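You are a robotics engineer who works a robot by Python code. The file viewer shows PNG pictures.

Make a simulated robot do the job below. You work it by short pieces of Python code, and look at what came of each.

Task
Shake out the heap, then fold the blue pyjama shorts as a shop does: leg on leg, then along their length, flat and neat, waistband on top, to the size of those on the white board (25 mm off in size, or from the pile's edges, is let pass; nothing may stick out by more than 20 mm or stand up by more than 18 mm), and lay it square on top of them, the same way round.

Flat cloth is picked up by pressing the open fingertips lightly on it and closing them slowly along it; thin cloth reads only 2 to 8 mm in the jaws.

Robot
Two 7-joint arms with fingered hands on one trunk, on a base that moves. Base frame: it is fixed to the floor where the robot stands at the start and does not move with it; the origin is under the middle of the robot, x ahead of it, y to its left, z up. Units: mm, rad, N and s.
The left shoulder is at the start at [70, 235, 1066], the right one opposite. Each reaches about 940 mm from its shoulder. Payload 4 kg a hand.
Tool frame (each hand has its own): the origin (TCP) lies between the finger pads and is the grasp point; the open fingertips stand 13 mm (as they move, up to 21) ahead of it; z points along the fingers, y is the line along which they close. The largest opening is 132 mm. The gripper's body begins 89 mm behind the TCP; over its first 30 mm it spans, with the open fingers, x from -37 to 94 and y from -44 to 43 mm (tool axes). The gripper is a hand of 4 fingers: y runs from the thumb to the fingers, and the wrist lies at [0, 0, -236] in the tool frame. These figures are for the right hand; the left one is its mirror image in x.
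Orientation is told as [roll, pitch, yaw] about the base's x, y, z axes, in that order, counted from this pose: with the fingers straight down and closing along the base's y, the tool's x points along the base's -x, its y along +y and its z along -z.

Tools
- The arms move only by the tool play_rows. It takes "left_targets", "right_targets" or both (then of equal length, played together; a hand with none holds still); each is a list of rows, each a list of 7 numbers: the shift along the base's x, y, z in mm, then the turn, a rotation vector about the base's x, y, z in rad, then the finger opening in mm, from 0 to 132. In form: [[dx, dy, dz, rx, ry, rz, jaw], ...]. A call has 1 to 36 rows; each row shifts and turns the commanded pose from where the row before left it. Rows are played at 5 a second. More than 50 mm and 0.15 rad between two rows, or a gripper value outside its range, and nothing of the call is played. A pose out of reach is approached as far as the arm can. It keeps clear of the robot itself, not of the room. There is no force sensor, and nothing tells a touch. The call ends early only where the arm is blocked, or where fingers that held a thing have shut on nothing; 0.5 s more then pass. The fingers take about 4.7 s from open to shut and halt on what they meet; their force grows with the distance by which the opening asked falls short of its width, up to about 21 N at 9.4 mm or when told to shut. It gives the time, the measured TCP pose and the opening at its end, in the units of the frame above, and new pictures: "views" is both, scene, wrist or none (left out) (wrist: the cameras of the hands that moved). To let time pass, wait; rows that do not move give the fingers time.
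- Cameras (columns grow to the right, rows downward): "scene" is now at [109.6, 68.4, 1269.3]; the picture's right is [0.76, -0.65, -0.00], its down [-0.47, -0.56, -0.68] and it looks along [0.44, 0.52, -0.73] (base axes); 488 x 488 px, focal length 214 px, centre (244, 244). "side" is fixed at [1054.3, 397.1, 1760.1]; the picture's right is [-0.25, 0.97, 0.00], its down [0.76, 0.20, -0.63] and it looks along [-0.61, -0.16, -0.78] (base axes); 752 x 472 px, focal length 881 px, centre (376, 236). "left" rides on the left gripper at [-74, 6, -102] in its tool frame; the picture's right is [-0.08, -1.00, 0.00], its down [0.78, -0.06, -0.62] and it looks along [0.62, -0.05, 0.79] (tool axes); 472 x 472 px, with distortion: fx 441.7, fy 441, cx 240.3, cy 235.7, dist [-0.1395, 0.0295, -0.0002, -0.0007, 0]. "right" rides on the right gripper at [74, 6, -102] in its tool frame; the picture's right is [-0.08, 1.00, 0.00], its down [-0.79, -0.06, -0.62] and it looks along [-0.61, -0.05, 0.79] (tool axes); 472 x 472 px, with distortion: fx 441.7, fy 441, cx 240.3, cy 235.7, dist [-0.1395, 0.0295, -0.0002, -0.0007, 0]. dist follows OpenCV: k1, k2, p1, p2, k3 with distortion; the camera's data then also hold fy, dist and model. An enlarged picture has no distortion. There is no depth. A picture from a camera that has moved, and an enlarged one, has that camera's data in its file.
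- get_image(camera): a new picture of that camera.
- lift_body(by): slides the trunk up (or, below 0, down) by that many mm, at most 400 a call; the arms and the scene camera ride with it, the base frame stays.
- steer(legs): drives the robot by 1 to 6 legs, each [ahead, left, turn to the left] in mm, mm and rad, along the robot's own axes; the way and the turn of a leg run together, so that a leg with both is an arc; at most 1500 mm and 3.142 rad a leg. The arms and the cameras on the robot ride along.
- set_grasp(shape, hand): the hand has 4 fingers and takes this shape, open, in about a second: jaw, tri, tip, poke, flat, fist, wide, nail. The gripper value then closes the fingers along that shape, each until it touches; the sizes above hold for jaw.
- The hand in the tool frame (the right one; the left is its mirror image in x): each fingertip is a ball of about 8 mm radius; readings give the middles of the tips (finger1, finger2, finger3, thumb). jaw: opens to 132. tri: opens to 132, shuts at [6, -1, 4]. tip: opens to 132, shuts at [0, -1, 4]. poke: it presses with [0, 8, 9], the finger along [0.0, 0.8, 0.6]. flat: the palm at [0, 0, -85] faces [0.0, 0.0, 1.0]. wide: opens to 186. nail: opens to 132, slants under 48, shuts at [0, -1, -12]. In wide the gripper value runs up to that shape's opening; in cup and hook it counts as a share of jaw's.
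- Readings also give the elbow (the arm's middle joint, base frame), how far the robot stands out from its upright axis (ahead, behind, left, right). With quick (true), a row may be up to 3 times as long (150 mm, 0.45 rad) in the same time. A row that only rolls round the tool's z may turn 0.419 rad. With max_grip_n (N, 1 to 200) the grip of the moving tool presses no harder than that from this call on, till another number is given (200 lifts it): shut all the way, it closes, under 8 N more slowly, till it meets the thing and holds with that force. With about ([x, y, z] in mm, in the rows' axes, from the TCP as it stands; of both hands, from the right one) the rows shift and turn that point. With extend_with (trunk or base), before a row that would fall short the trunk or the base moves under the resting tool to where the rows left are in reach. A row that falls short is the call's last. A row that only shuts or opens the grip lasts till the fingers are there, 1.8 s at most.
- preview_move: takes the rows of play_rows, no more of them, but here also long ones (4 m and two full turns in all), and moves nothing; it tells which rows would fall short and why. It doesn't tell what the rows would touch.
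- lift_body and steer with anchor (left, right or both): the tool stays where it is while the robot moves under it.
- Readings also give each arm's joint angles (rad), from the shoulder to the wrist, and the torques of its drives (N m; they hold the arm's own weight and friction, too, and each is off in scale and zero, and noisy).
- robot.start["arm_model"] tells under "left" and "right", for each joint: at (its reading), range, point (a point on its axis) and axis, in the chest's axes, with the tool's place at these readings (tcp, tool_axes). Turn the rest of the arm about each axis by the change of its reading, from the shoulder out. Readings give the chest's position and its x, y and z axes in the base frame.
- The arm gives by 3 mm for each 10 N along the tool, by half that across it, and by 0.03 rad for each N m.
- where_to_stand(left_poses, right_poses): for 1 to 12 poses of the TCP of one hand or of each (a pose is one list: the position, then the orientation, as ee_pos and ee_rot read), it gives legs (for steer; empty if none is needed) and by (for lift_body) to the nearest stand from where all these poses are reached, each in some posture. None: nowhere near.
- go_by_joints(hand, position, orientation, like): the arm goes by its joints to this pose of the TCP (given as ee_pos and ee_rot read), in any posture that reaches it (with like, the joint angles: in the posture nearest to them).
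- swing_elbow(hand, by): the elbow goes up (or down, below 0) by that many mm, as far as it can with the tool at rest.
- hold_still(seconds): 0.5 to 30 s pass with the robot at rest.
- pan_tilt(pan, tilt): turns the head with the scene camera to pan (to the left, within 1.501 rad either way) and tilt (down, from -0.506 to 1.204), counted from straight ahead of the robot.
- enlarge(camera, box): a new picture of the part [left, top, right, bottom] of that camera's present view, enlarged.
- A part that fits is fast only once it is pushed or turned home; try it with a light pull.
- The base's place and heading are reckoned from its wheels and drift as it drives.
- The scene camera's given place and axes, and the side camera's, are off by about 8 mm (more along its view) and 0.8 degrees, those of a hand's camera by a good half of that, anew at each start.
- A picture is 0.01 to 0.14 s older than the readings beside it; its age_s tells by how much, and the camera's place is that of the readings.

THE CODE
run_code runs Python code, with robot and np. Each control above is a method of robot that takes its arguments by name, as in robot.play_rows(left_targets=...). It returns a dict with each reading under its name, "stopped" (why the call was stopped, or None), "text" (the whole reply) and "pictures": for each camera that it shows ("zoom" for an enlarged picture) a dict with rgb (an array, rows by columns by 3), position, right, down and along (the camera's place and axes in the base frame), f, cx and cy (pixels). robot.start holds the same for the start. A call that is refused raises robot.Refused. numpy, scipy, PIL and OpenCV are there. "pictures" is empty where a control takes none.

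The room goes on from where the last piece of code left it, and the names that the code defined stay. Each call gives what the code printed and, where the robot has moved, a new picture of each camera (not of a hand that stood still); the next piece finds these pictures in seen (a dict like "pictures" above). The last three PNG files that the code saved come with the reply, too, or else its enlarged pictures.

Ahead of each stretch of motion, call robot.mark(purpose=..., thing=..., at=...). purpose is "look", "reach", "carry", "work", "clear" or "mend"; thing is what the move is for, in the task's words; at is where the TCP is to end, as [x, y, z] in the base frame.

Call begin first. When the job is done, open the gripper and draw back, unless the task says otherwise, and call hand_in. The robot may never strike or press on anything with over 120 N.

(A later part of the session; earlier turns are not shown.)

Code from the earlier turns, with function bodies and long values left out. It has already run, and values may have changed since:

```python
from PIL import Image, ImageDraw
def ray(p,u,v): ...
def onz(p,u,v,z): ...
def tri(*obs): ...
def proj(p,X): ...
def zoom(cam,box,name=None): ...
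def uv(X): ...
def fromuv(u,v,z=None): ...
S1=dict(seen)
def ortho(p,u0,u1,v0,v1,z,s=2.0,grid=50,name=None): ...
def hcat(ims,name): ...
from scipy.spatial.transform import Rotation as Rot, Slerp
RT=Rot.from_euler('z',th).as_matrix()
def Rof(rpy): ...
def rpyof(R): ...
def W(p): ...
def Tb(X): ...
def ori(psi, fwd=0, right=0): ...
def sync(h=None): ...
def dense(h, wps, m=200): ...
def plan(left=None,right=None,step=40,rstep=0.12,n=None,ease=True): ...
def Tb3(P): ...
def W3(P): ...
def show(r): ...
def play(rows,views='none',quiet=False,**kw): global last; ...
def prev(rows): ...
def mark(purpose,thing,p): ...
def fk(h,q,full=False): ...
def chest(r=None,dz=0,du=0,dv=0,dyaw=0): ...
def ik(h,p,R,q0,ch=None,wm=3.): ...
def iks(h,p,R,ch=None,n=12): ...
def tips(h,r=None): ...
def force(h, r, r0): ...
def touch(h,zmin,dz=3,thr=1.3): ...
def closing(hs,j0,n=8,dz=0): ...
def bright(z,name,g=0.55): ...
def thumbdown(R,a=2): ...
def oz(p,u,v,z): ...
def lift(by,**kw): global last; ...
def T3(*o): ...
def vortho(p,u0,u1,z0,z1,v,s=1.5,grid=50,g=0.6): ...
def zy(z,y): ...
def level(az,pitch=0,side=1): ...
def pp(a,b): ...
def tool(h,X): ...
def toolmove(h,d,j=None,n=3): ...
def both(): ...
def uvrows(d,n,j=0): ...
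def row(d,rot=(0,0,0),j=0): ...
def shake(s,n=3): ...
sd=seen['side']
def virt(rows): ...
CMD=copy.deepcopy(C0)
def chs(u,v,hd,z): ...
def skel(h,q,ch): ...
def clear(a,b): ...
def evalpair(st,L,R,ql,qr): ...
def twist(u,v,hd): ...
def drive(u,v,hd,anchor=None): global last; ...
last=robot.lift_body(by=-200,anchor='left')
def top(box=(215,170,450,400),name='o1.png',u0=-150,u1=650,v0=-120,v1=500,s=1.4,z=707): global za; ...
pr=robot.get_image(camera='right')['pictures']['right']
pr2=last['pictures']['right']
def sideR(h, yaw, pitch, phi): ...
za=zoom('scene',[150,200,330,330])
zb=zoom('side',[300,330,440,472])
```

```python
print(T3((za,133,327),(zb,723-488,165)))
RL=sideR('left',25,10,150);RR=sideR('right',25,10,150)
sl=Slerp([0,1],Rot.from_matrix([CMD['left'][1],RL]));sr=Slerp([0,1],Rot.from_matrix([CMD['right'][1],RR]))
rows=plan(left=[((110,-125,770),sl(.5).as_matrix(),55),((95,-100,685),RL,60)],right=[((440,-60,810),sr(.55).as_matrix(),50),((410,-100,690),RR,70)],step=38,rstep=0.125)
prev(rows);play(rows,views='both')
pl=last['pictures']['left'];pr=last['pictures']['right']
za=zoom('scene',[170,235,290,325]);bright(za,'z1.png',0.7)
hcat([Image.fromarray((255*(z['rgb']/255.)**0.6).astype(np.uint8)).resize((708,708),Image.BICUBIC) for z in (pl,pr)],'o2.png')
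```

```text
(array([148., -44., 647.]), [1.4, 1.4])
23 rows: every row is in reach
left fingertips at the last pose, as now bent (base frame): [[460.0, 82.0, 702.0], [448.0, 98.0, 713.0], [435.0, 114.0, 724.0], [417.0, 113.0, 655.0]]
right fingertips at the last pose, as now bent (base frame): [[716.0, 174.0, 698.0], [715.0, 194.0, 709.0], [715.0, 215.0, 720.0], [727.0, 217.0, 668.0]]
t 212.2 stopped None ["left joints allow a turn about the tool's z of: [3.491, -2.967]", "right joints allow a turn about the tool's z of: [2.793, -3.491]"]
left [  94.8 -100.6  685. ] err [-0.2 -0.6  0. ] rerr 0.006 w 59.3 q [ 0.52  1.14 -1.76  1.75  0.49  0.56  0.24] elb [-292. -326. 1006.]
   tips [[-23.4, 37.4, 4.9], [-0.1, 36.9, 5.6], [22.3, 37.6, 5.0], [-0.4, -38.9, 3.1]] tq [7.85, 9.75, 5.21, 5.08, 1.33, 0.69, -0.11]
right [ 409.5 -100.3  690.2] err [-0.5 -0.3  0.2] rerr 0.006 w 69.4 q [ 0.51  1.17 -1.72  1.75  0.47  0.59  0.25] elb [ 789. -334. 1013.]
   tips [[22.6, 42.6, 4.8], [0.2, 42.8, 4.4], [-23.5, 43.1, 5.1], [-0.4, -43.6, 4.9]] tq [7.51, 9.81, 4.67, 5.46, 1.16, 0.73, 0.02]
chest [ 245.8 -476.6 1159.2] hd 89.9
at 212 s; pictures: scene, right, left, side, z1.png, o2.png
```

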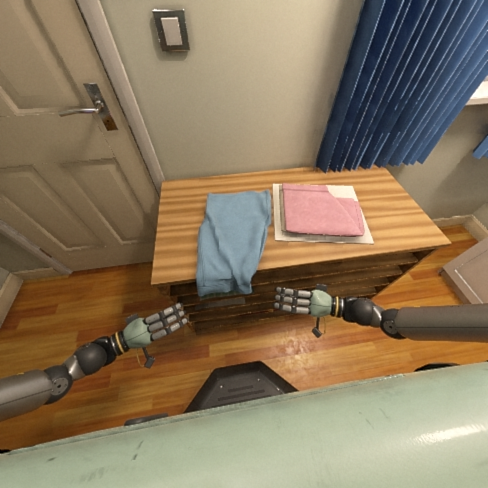

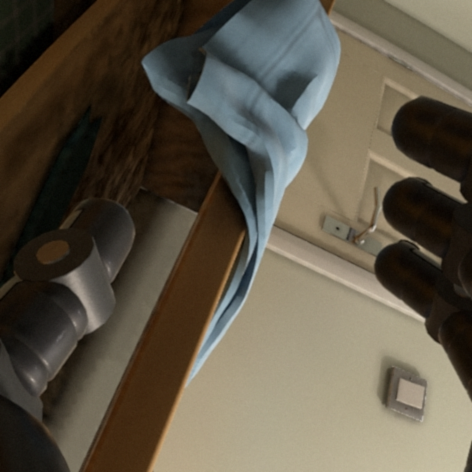

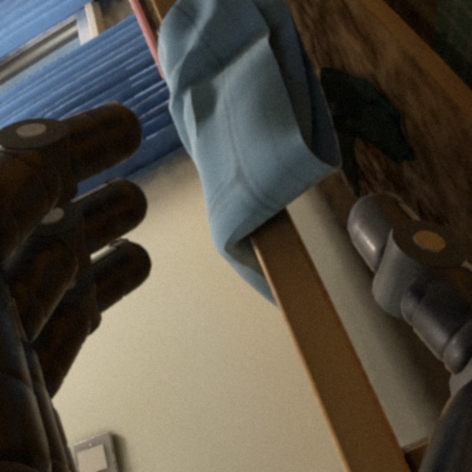

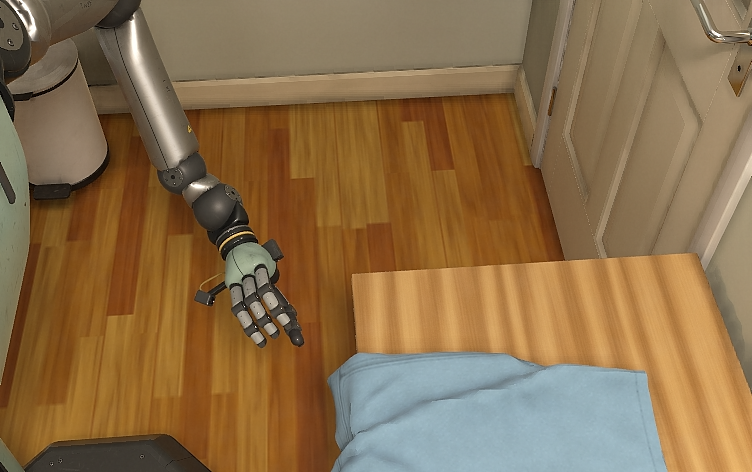

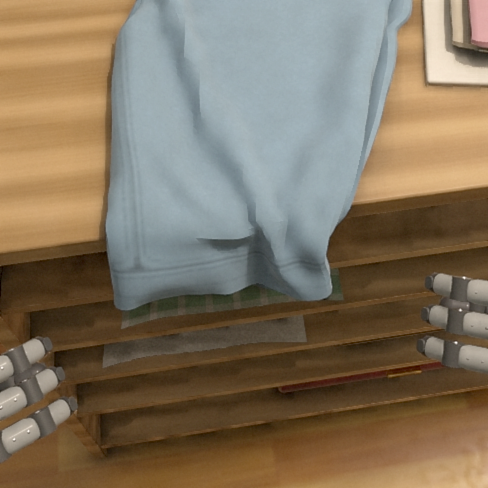

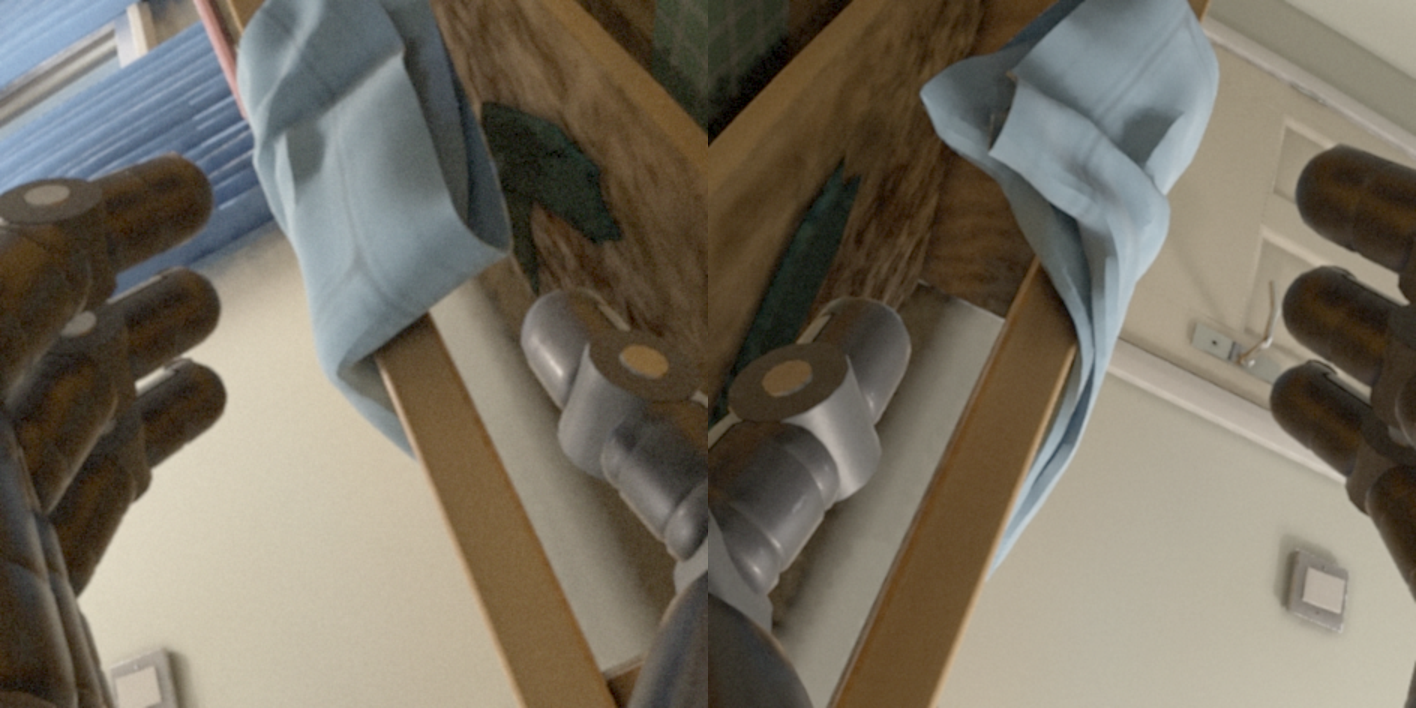

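```python
zl=zoom('left',[140,0,400,260]);zr=zoom('right',[110,0,370,260])
hcat([Image.fromarray((255*(z['rgb']/255.)**0.55).astype(np.uint8)).resize((708,708),Image.BICUBIC) for z in (zl,zr)],'o2.png')
sd=last['pictures']['side']
print('centre corner',T3((pl,338,168),(za,118,305)),T3((pl,338,168),(sd,328,376)))
print('centre bend',T3((pl,222,252),(za,108,245)))
print('top corner',T3((pr,188,102),(za,330,295)))
print('top band low end',T3((pr,245,147),(za,328,262)))
# rim of the table from the hand cameras (at z=703)
def onv(p,a,b,v):
    o,d=ray(p,a,b);o=Tb(o);d=RT.T@d;return (o+d*(v-o[1])/d[1]).round()
for v in (-20,-10,0): print(v,[onv(pl,a,b,v) for a,b in[(252,243),(345,470),(287,210),(405,470)]],[onv(pr,a,b,v) for a,b in[(245,232),(152,470),(220,172),(80,470)]])
print('rim scene',[Tb(onz(za,a,b,703)).round() for a,b in[(5,252),(100,240),(355,205),(480,188)]])
for v in (-10,-20,-30,-40,-50): print('bottom corner',onv(pr,142,62,v),proj(pl,W(onv(pr,142,62,v))).round(),proj(za,W(onv(pr,142,62,v))).round())
```

```text
Traceback (most recent call last):
  File "code87", line 3, in <module>
    sd=last['pictures']['side']
       ~~~~~~~~~~~~~~~~^^^^^^^^
KeyError: 'side'
at 212 s; pictures: o2.png
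```

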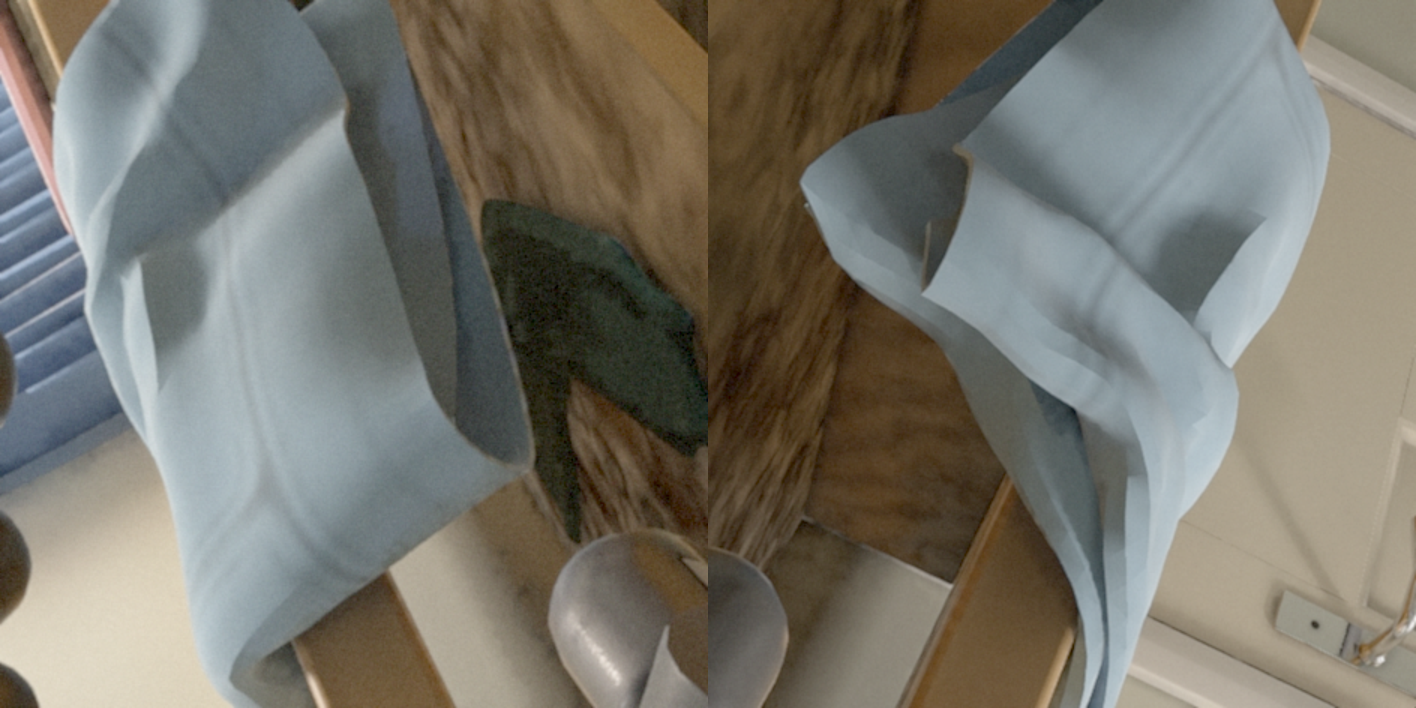

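```python
sd=robot.get_image(camera='side')['pictures']['side']
print('centre corner',T3((pl,338,168),(za,118,305)),T3((pl,338,168),(sd,328,376)))
print('centre bend',T3((pl,222,252),(za,108,245)))
print('seam/band crossing',T3((zl,268/1.5,492/1.5),(za,135,270)),T3((zl,268/1.5,492/1.5),(za,135,270),(zr,(1280-708)/1.5,30/1.5)))
print('top corner',T3((pr,188,102),(za,330,295)))
print('top band low end',T3((pr,245,147),(za,328,262)))
print('kink',T3((zl,347/1.5,100/1.5),(zr,(960-708)/1.5,148/1.5)))
def onv(p,a,b,v):
    o,d=ray(p,a,b);o=Tb(o);d=RT.T@d;return (o+d*(v-o[1])/d[1]).round()
for v in (-20,-10,0): print(v,[onv(pl,a,b,v) for a,b in[(252,243),(345,470),(287,210),(405,470)]],[onv(pr,a,b,v) for a,b in[(245,232),(152,470),(220,172),(80,470)]])
print('rim scene',[Tb(onz(za,a,b,703)).round() for a,b in[(5,252),(100,240),(355,205),(480,188)]])
for v in (-10,-20,-30,-40,-50): print('bottom corner',onv(pr,142,62,v),(proj(zl,W(onv(pr,142,62,v)))*1.5).round(),proj(za,W(onv(pr,142,62,v))).round())
```

```text
centre corner (array([143., -35., 640.]), [3.6, 3.6]) (array([138., -42., 642.]), [3.0, 3.0])
centre bend (array([145., -12., 709.]), [5.6, 5.6])
seam/band crossing (array([167., -28., 685.]), [1.3, 1.3]) (array([167., -29., 689.]), [4.1, 2.1, 4.5])
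top corner (array([331., -56., 651.]), [5.4, 5.4])
top band low end (array([330., -43., 684.]), [3.7, 3.7])
kink (array([262., -24., 634.]), [3.4, 3.4])
-20 [array([132., -20., 694.]), array([ 25., -20., 694.]), array([140., -20., 671.]), array([ 16., -20., 673.])] [array([364., -20., 704.]), array([478., -20., 705.]), array([337., -20., 680.]), array([487., -20., 680.])]
-10 [array([137., -10., 695.]), array([ 24., -10., 695.]), array([146., -10., 671.]), array([ 16., -10., 673.])] [array([358., -10., 706.]), array([478., -10., 707.]), array([330., -10., 680.]), array([488., -10., 681.])]
0 [array([143.,   0., 696.]), array([ 24.,   0., 696.]), array([152.,   0., 671.]), array([ 15.,   0., 673.])] [array([351.,   0., 707.]), array([478.,   0., 708.]), array([322.,   0., 681.]), array([488.,   0., 681.])]
rim scene [array([ 66.,  -6., 703.]), array([143.,  -6., 703.]), array([356.,  -6., 703.]), array([465.,  -6., 703.])]
bottom corner [281. -10. 609.] [[415.  66.]] [[270. 269.]]
bottom corner [291. -20. 613.] [[377.  19.]] [[282. 275.]]
bottom corner [301. -30. 616.] [[342. -31.]] [[295. 283.]]
bottom corner [311. -40. 620.] [[303. -81.]] [[307. 290.]]
bottom corner [321. -50. 623.] [[ 267. -133.]] [[320. 297.]]
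at 212 s; pictures: none, as the robot has not moved
```

```python
ims=[]
for h,p in(('left',pl),('right',pr)):
    im=Image.fromarray((255*(p['rgb']/255.)**0.45).astype(np.uint8)).resize((944,944),Image.BICUBIC);d=ImageDraw.Draw(im)
    for t in tips(h):
        q=proj(p,t)[0]*2;r_=2*441*8/np.linalg.norm(t-p['position']);d.ellipse([q[0]-r_,q[1]-r_,q[0]+r_,q[1]+r_],outline='lime')
    ims.append(im.crop((100,150,944,650)))
hcat(ims,'o1.png')
for v in (-10,-20,-30): print('bottom seam',[onv(pr,a,b,v) for a,b in[(157,98),(195,127),(228,185)]])
```

```text
bottom seam [array([302., -10., 629.]), array([309., -10., 656.]), array([335., -10., 687.])]
bottom seam [array([311., -20., 632.]), array([318., -20., 658.]), array([343., -20., 687.])]
bottom seam [array([320., -30., 634.]), array([326., -30., 659.]), array([350., -30., 687.])]
at 212 s; pictures: o1.png
```

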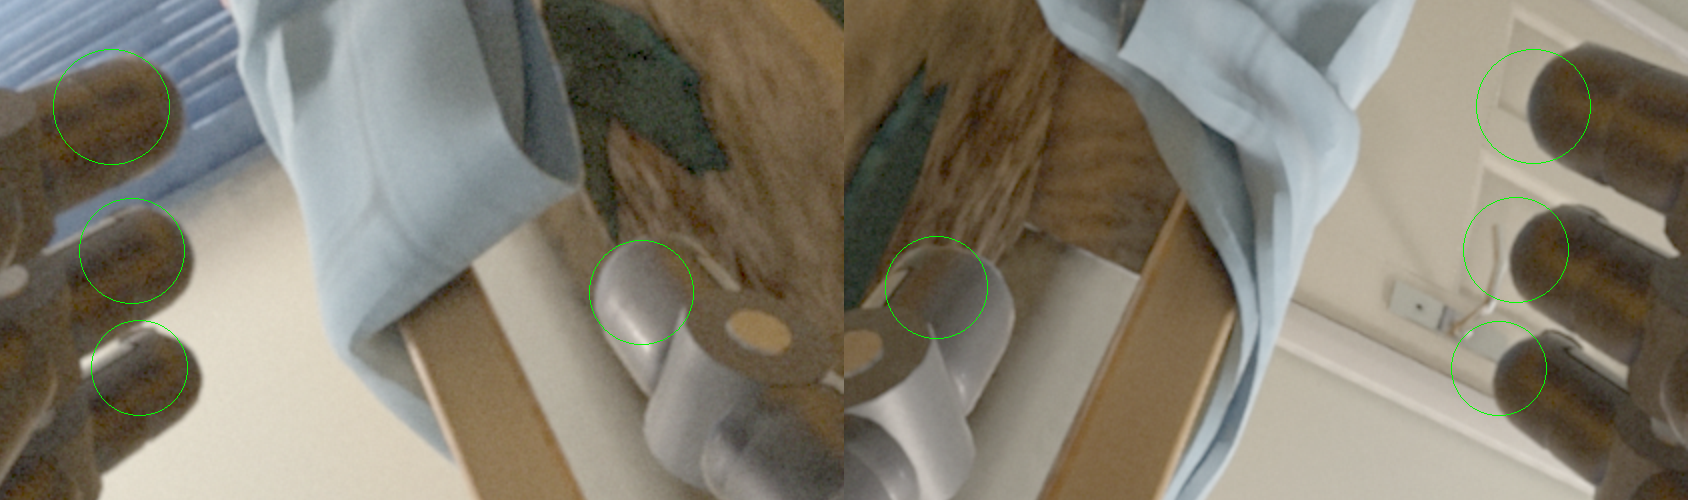

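```python
def fix(p,h):
    p=dict(p);dx,dy={'left':(1.1,1.1),'right':(5.2,1.5)}[h]
    p['position']=np.array(p['position'])-dx*np.array(p['right'])-dy*np.array(p['down']);return p
pl0,pr0=fix(pl,'left'),fix(pr,'right')
rows=plan(left=[((120,-54,656),sideR('left',27,0,112),44)],right=[((362,-66,645),sideR('right',27,0,112),66)],step=22,rstep=0.11)
prev(rows);play(rows,views='both')
pl=fix(last['pictures']['left'],'left');pr=fix(last['pictures']['right'],'right')
def two(a,b,name='o2.png',g=0.55): hcat([Image.fromarray((255*(z['rgb']/255.)**g).astype(np.uint8)).resize((z['rgb'].shape[1]*3//2,z['rgb'].shape[0]*3//2),Image.BICUBIC) for z in (a,b)],name)
two(pl,pr);print(Tb3(tips('left')).round(),Tb3(tips('right')).round())
```

```text
8 rows: every row is in reach
left fingertips at the last pose, as now bent (base frame): [[472.0, 128.0, 650.0], [466.0, 134.0, 671.0], [459.0, 141.0, 692.0], [414.0, 181.0, 640.0]]
right fingertips at the last pose, as now bent (base frame): [[657.0, 173.0, 642.0], [659.0, 183.0, 663.0], [660.0, 192.0, 684.0], [671.0, 261.0, 627.0]]
t 214.3 stopped None ["left joints allow a turn about the tool's z of: [3.142, -4.538]", "right joints allow a turn about the tool's z of: [4.538, -3.142]"]
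left [119.8 -54.8 656.5] err [-0.2 -0.8  0.5] rerr 0.005 w 43.2 q [ 0.48  0.87 -1.76  1.4   0.78  0.71 -0.18] elb [-236. -299.  936.]
   tips [[-22.5, 30.9, 5.6], [0.4, 30.4, 5.2], [22.9, 31.0, 5.1], [0.0, -30.0, 3.8]] tq [8.71, 8.16, 5.18, 4.73, 1.51, 0.43, -0.01]
right [361.1 -65.7 645.7] err [-0.9  0.3  0.7] rerr 0.006 w 67.0 q [ 0.44  0.85 -1.74  1.39  0.76  0.7  -0.22] elb [ 721. -307.  927.]
   tips [[22.7, 41.0, 5.3], [-0.3, 41.3, 5.0], [-22.9, 41.4, 5.4], [-0.2, -43.5, 3.8]] tq [8.52, 8.35, 3.28, 4.85, 1.37, 0.63, 0.11]
chest [ 245.7 -476.4 1157.8] hd 89.9
[[142. -86. 649.]
 [137. -77. 669.]
 [133. -69. 690.]
 [111. -29. 644.]] [[ 335. -105.  642.]
 [ 339.  -97.  663.]
 [ 343.  -88.  684.]
 [ 376.  -29.  628.]]
at 214 s; pictures: scene, right, left, side, o2.png
```

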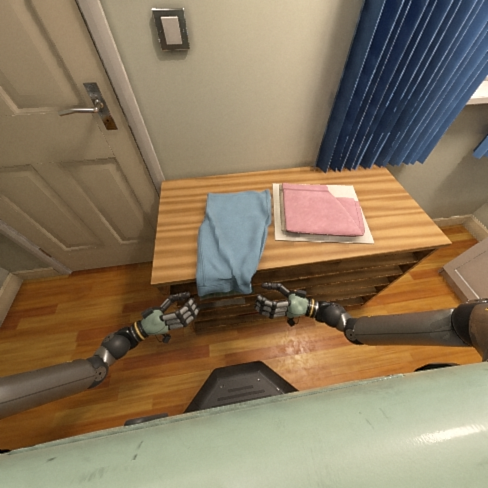

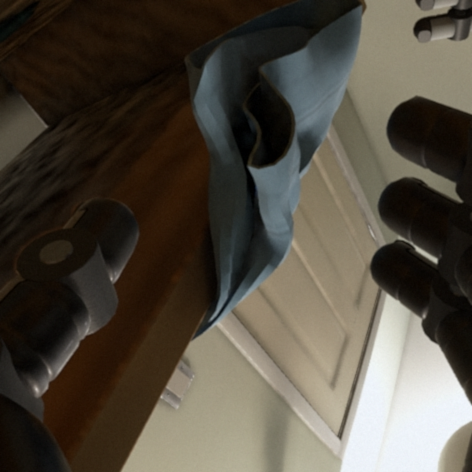

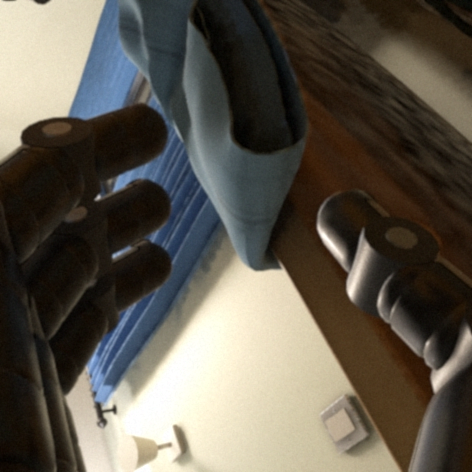

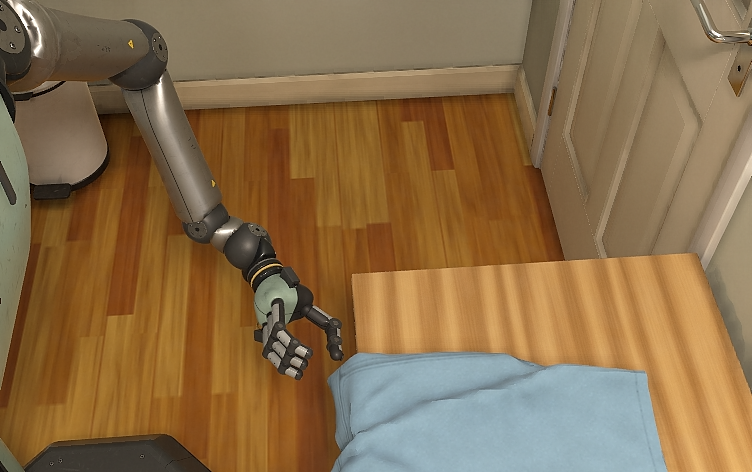

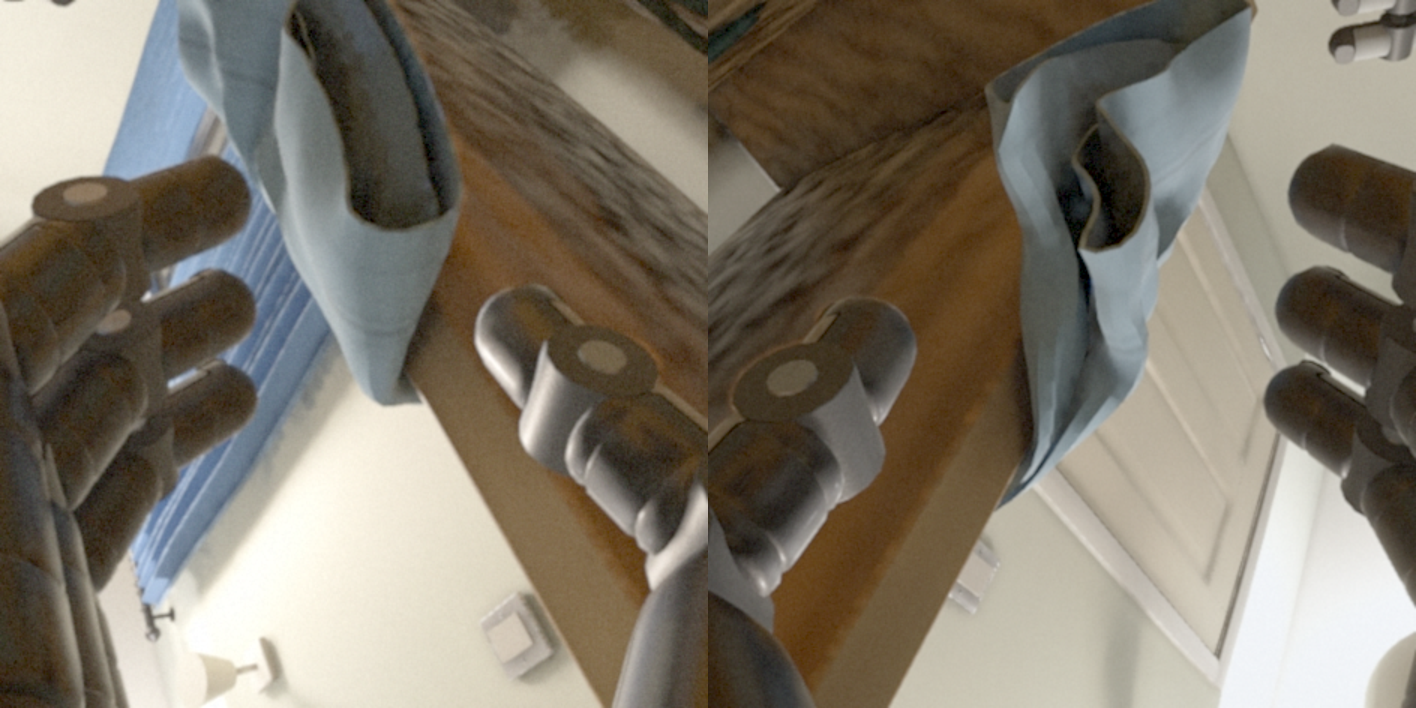

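```python
def TT(h,*o):
    X,e=tri(*o);return Tb(X).round(),e,tool(h,X)
print('L far wall',TT('left',(pl0,338,168),(pl,305,140)));print('L near wall',TT('left',(pl0,312,155),(pl,238,145)));print('L bend',TT('left',(pl0,222,252),(pl,255,268)))
print('R top corner',TT('right',(pr0,188,102),(pr,249,167)))
print('R bottom corner',TT('right',(pr0,142,62),(pr,204,68)),TT('right',(pr0,142,70),(pr,186,60)))
print('R bottom seam',TT('right',(pr0,195,127),(pr,210,160)),TT('right',(pr0,157,98),(pr,195,105)))
print('R kink',TT('right',(pr0,202,53),(pr,260,68)))
```

```text
L far wall (array([149., -22., 640.]), [0.2, 0.2], array([ -8., -21.,  41.]))
L near wall (array([149., -45., 650.]), [1.9, 1.9], array([-7.,  1., 31.]))
L bend (array([153.,   7., 715.]), [1.1, 1.1], array([ 70., -12.,  57.]))
R top corner (array([329., -46., 646.]), [0.2, 0.2], array([-2., -3., 38.]))
R bottom corner (array([309., -35., 614.]), [0.7, 0.7], array([ 28., -16.,  60.])) (array([299., -21., 611.]), [0.1, 0.1], array([ 27., -25.,  76.]))
R bottom seam (array([311., -12., 651.]), [0.6, 0.6], array([-16., -21.,  69.])) (array([311., -20., 626.]), [1.4, 1.4], array([ 10., -24.,  66.]))
R kink (array([270., -28., 634.]), [1.7, 1.7], array([13.,  3., 98.]))
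at 214 s; pictures: none, as the robot has not moved
```

```python
for v in (0,10,20): print(v,'pr0',[onv(pr0,a,b,v) for a,b in[(115,0),(2,95),(140,25),(30,140)]],'pl0',[onv(pl0,a,b,v) for a,b in[(365,0),(470,92),(330,0),(470,130)]],'scene',[onv(za,a,b,v) for a,b in[(420,226),(420,262),(420,270),(420,300)]])
bright(zoom('scene',[240,250,320,330]),'z1.png',0.5)
two(pl0,pr0,g=0.45)
```

```text
0 pr0 [array([230.,   0., 559.]), array([341.,   0., 548.]), array([242.,   0., 584.]), array([359.,  -0., 577.])] pl0 [array([281.,   0., 557.]), array([172.,  -0., 549.]), array([298.,   0., 577.]), array([149.,   0., 564.])] scene [array([422.,   0., 634.]), array([431.,   0., 553.]), array([434.,  -0., 533.]), array([443.,   0., 453.])]
10 pr0 [array([218.,  10., 553.]), array([335.,  10., 542.]), array([231.,  10., 580.]), array([354.,  10., 573.])] pl0 [array([293.,  10., 552.]), array([179.,  10., 543.]), array([311.,  10., 572.]), array([155.,  10., 559.])] scene [array([427.,  10., 613.]), array([436.,  10., 530.]), array([439.,  10., 510.]), array([448.,  10., 427.])]
20 pr0 [array([206.,  20., 547.]), array([328.,  20., 536.]), array([219.,  20., 575.]), array([348.,  20., 568.])] pl0 [array([306.,  20., 546.]), array([186.,  20., 537.]), array([324.,  20., 567.]), array([161.,  20., 553.])] scene [array([432.,  20., 592.]), array([441.,  20., 507.]), array([444.,  20., 486.]), array([453.,  20., 401.])]
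at 214 s; pictures: z1.png, o2.png
```

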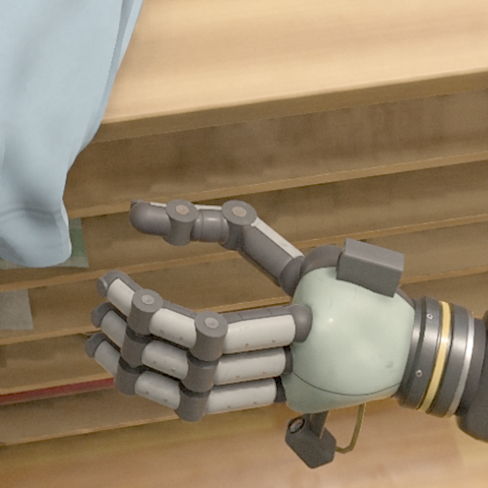

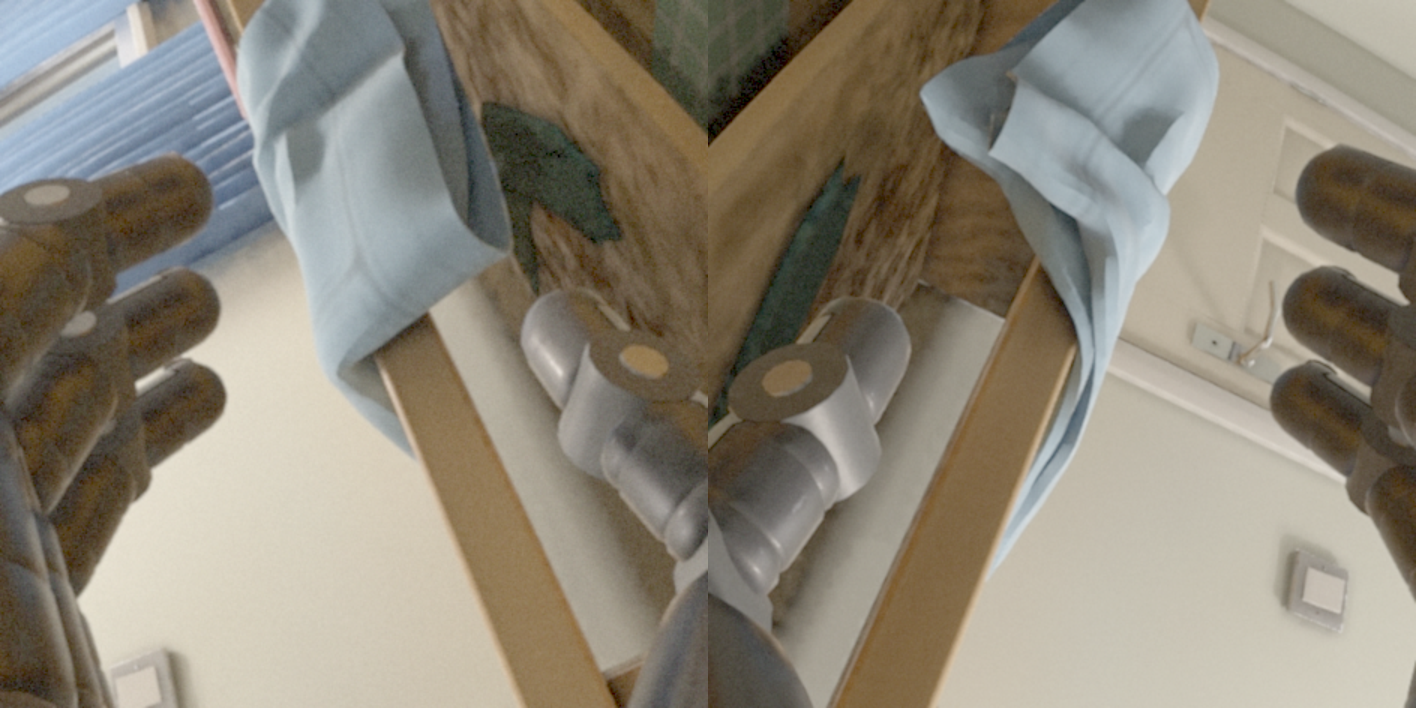

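```python
rows=plan(left=[((140,-36,660),sideR('left',22,0,112),44),((166,-28,661),sideR('left',20,0,112),44)],right=[((330,-42,647),sideR('right',18,0,112),64),((285,-39,649),sideR('right',15,0,112),62)],step=16,rstep=0.08)
prev(rows);play(rows,views='both')
pl=fix(last['pictures']['left'],'left');pr=fix(last['pictures']['right'],'right')
two(pl,pr);print(Tb3(tips('left')).round(),Tb3(tips('right')).round())
za=zoom('scene',[170,245,290,335]);bright(za,'z1.png',0.7)
```

```text
7 rows: every row is in reach
left fingertips at the last pose, as now bent (base frame): [[500.0, 168.0, 652.0], [494.0, 175.0, 673.0], [489.0, 182.0, 694.0], [459.0, 217.0, 649.0]]
right fingertips at the last pose, as now bent (base frame): [[586.0, 175.0, 644.0], [585.0, 183.0, 665.0], [584.0, 192.0, 686.0], [581.0, 261.0, 633.0]]
t 216.1 stopped None ["left joints allow a turn about the tool's z of: [3.142, -4.538]", "right joints allow a turn about the tool's z of: [4.538, -3.142]"]
left [165.7 -28.4 660.8] err [-0.3 -0.4 -0.2] rerr 0.004 w 44.4 q [ 0.59  0.78 -1.78  1.34  0.65  0.74 -0.2 ] elb [-213. -264.  932.]
   tips [[-23.0, 29.3, 4.9], [0.4, 30.4, 5.2], [23.2, 29.1, 5.2], [-1.0, -31.4, 3.0]] tq [11.7, 6.28, 5.76, 4.33, 1.52, 0.54, -0.09]
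right [283.7 -38.8 649.1] err [-1.3  0.2  0.1] rerr 0.004 w 62.6 q [ 0.6   0.7  -1.79  1.29  0.58  0.78 -0.25] elb [ 681. -253.  918.]
   tips [[22.7, 39.5, 5.5], [0.6, 39.0, 4.3], [-23.4, 38.8, 4.9], [-0.2, -41.0, 3.4]] tq [12.31, 4.98, 4.47, 5.09, 1.28, 0.59, 0.07]
chest [ 245.6 -475.9 1157.8] hd 89.9
[[183. -61. 651.]
 [180. -53. 673.]
 [177. -43. 694.]
 [159.  -1. 647.]] [[267. -81. 643.]
 [270. -73. 664.]
 [272. -63. 686.]
 [290.  -1. 633.]]
at 216 s; pictures: scene, right, left, side, o2.png, z1.png
```

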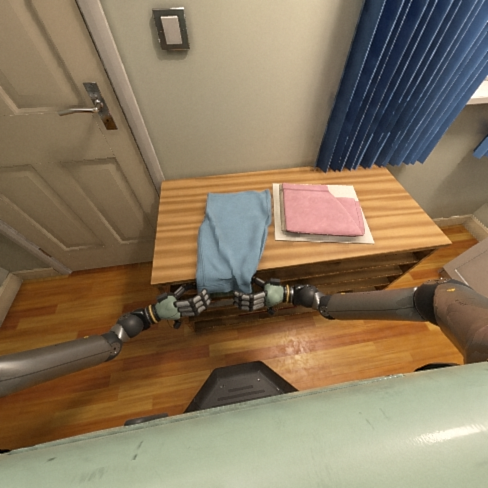

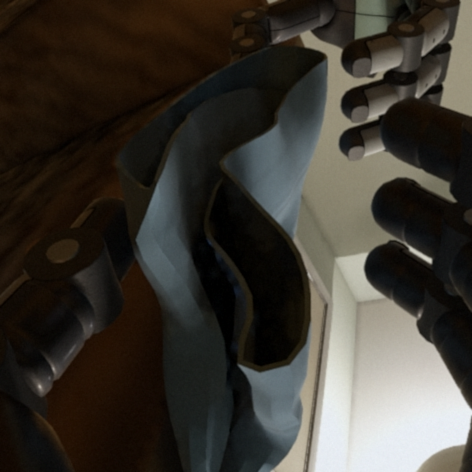

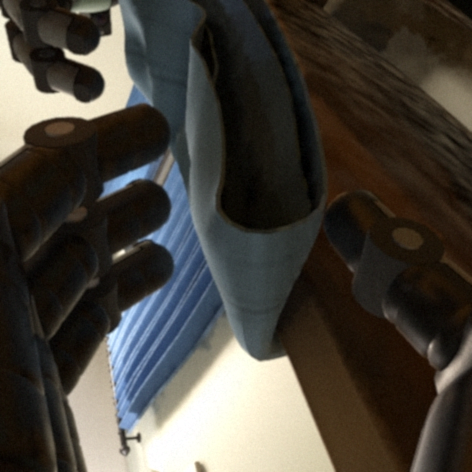

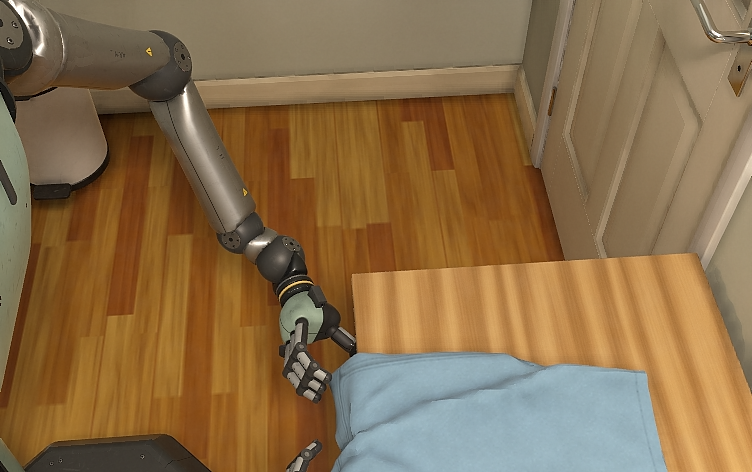

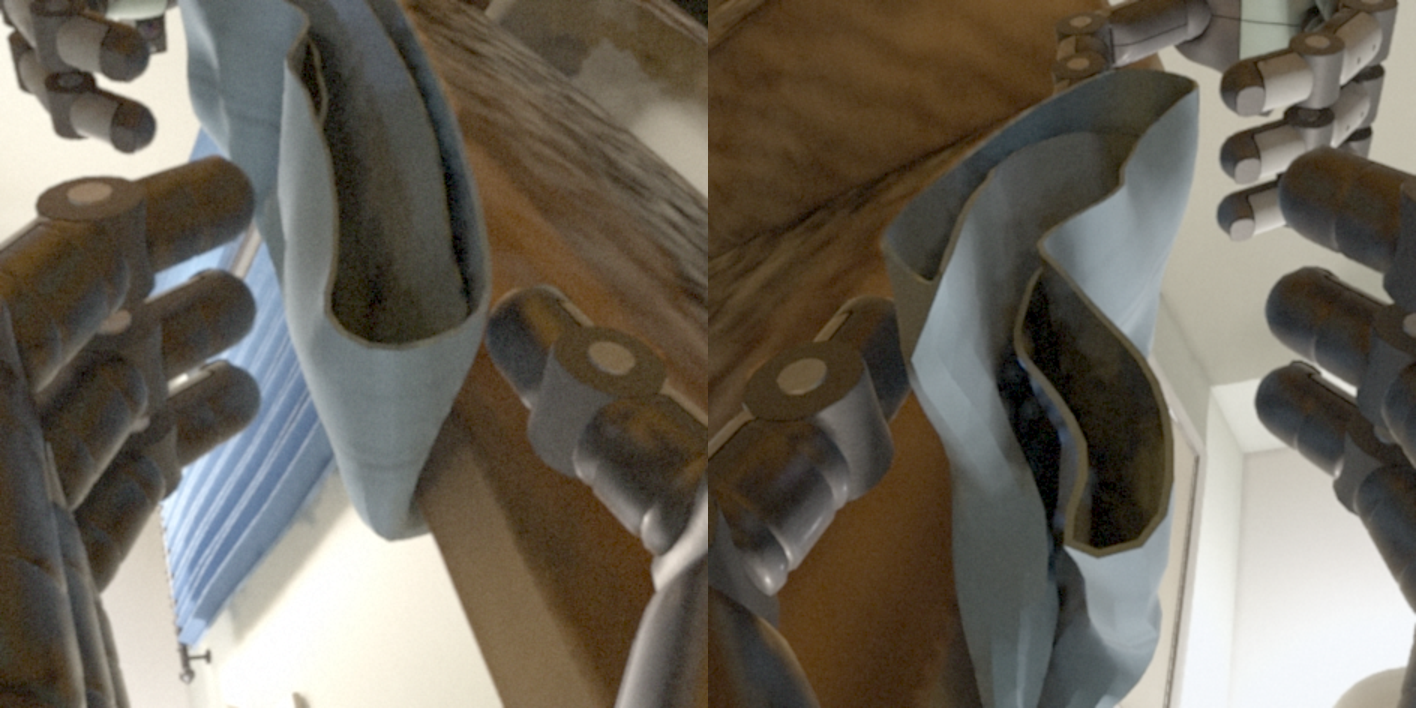

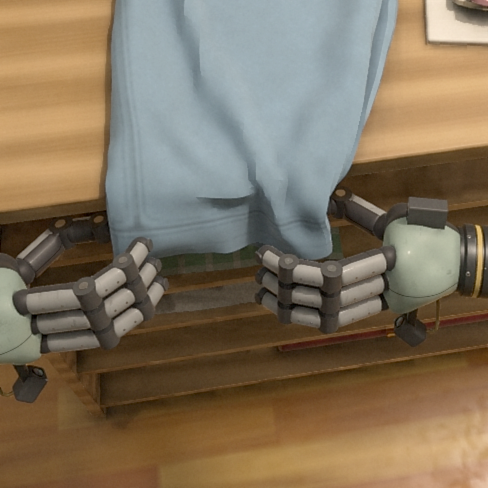

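```python
play({'left':np.array([row((1,-1,3),j=38),row((1,-1,3),j=31)]+[row((0,0,0),j=j) for j in (24,17,10,3,0,0)])},views='wrist')
pl=last['pictures']['left']
mark('work','blue shorts: fold along their length',(305,225,745))
rows=plan(left=[((168,-46,684),sideR('left',16,2,138),0),((168,-54,708),sideR('left',12,4,168),0)],right=[((287,-66,666),sideR('right',15,2,138),50),((294,-78,708),sideR('right',15,4,168),36)],step=14,rstep=0.11)
prev(rows);play(rows,views='both')
pl2=fix(last['pictures']['left'],'left');pr=fix(last['pictures']['right'],'right')
two(pl2,pr);print(Tb3(tips('right')).round())
za=zoom('scene',[170,235,290,325]);bright(za,'z1.png',0.7);bright(pl,'z2.png',0.55)
```

```text
t 218.9 stopped None ["left joints allow a turn about the tool's z of: [3.142, -4.363]"]
left [167.8 -30.3 666.6] err [-0.2 -0.3 -0.4] rerr 0.005 w 7.7 q [ 0.6   0.8  -1.79  1.37  0.64  0.73 -0.21] elb [-217. -264.  936.]
   tips [[-23.3, 3.4, 1.4], [-0.3, 14.0, 5.2], [22.9, 8.0, 3.7], [-0.1, -4.7, 0.4]] tq [11.57, 6.29, 5.57, 4.06, 1.51, 0.47, -0.07]
right [283.9 -38.9 649.2] err [-1.1  0.1  0.2] rerr 0.005 w 62.6 q [ 0.6   0.7  -1.79  1.29  0.58  0.78 -0.25] elb [ 681. -253.  918.]
   tips [[22.7, 39.5, 5.5], [0.6, 39.0, 4.3], [-23.4, 38.8, 4.9], [-0.2, -41.0, 3.4]] tq [11.97, 4.61, 4.54, 4.83, 1.42, 0.67, 0.05]
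chest [ 245.6 -475.9 1157.8] hd 89.9
11 rows: every row is in reach
left fingertips at the last pose, as now bent (base frame): [[496.0, 150.0, 706.0], [490.0, 170.0, 721.0], [476.0, 190.0, 720.0], [483.0, 170.0, 703.0]]
right fingertips at the last pose, as now bent (base frame): [[603.0, 157.0, 742.0], [602.0, 179.0, 746.0], [600.0, 202.0, 751.0], [607.0, 196.0, 668.0]]
t 221.6 stopped None ["left joints allow a turn about the tool's z of: [4.014, -3.316]", "right joints allow a turn about the tool's z of: [3.142, -3.84]"]
left [168.3 -53.9 707.7] err [ 0.3  0.1 -0.3] rerr 0.007 w 4.8 q [ 0.65  0.96 -1.68  1.61  0.26  0.72  0.56] elb [-255. -273.  977.]
   tips [[-23.3, -0.4, 0.7], [-0.1, 15.1, 6.6], [23.4, 6.5, 2.7], [0.3, -4.2, -0.3]] tq [11.65, 7.16, 6.46, 4.83, 1.3, 0.88, -0.06]
right [293.3 -77.6 708.2] err [-0.7  0.4  0.2] rerr 0.004 w 34.1 q [ 0.59  0.94 -1.68  1.7   0.31  0.59  0.52] elb [ 743. -284.  966.]
   tips [[23.5, 26.3, 4.6], [0.7, 26.5, 4.9], [-22.9, 26.3, 5.2], [-0.3, -25.5, 3.0]] tq [10.38, 7.16, 5.56, 6.66, 1.33, 0.78, 0.01]
chest [ 245.7 -476.3 1158.4] hd 89.9
[[ 280. -103.  729.]
 [ 285.  -82.  734.]
 [ 291.  -59.  738.]
 [ 294.  -72.  683.]]
at 222 s; pictures: scene, right, left, side, o2.png, z1.png, z2.png
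```

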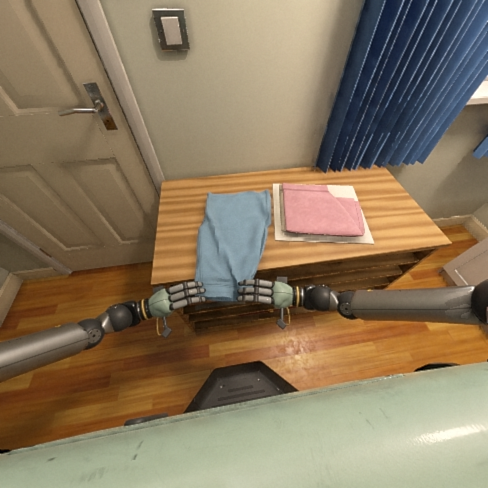

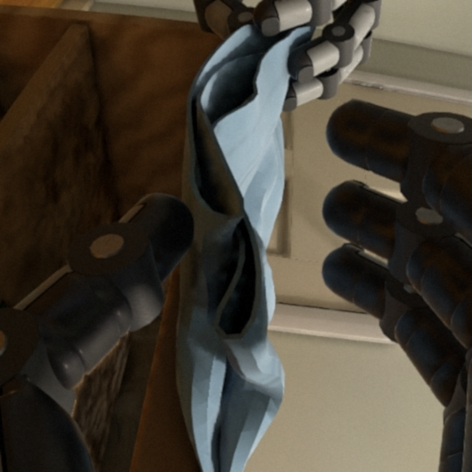

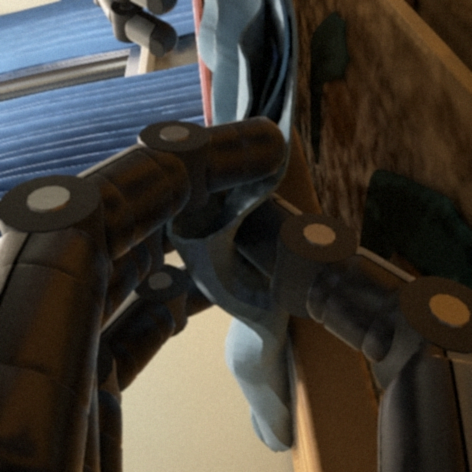

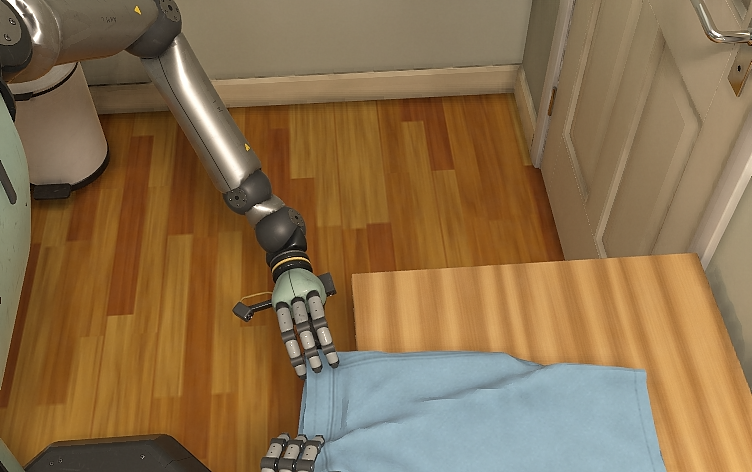

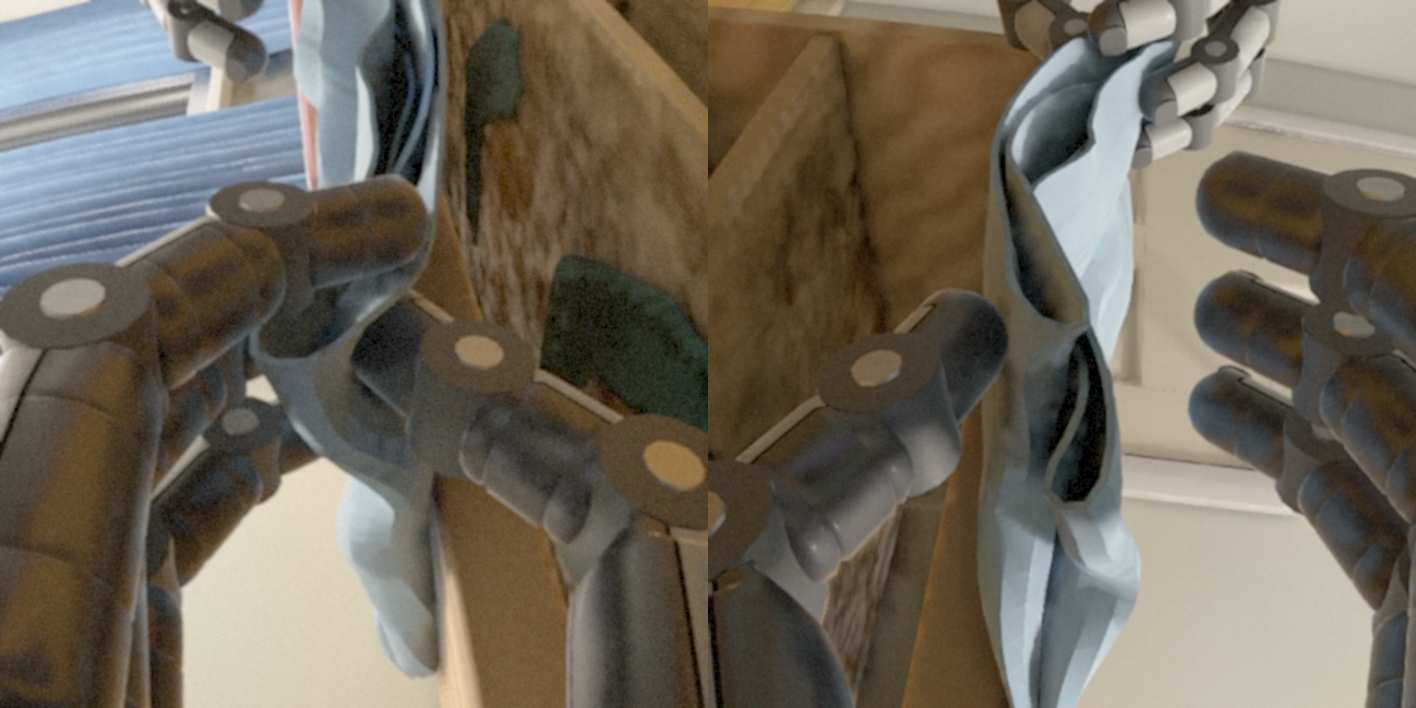

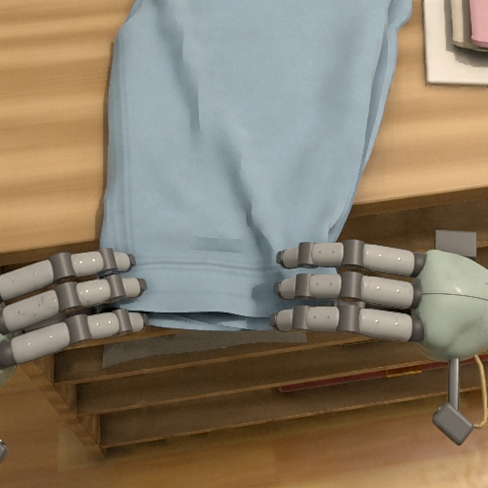

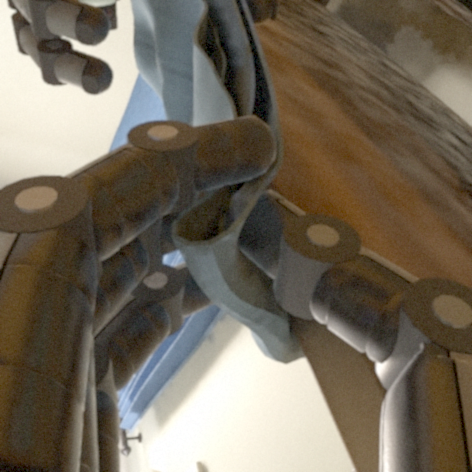

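```python
za=zoom('scene',[205,270,265,315]);bright(za,'z1.png',0.6)
ortho(za,150,380,-130,30,706,s=4,grid=20).save('o1.png')
for v in (-70,-80,-90,-100): print(v,'bottom',onv(pr,253,217,v),'top',onv(pr,240,337,v))
for v in (-30,-40,-50): print(v,'bottom band',onv(pr,195,345,v),onv(pr,205,385,v),'top band',onv(pr,262,385,v))
bright(zoom('left',[180,0,300,120]),'z2.png',0.6)
```

```text
-70 bottom [285. -70. 707.] top [325. -70. 707.]
-80 bottom [293. -80. 707.] top [329. -80. 707.]
-90 bottom [301. -90. 706.] top [334. -90. 706.]
-100 bottom [ 310. -100.  706.] top [ 338. -100.  706.]
-30 bottom band [312. -30. 694.] [326. -30. 700.] top band [323. -30. 719.]
-40 bottom band [316. -40. 695.] [329. -40. 700.] top band [327. -40. 718.]
-50 bottom band [321. -50. 695.] [332. -50. 700.] top band [330. -50. 716.]
at 222 s; pictures: z1.png, o1.png, z2.png
```

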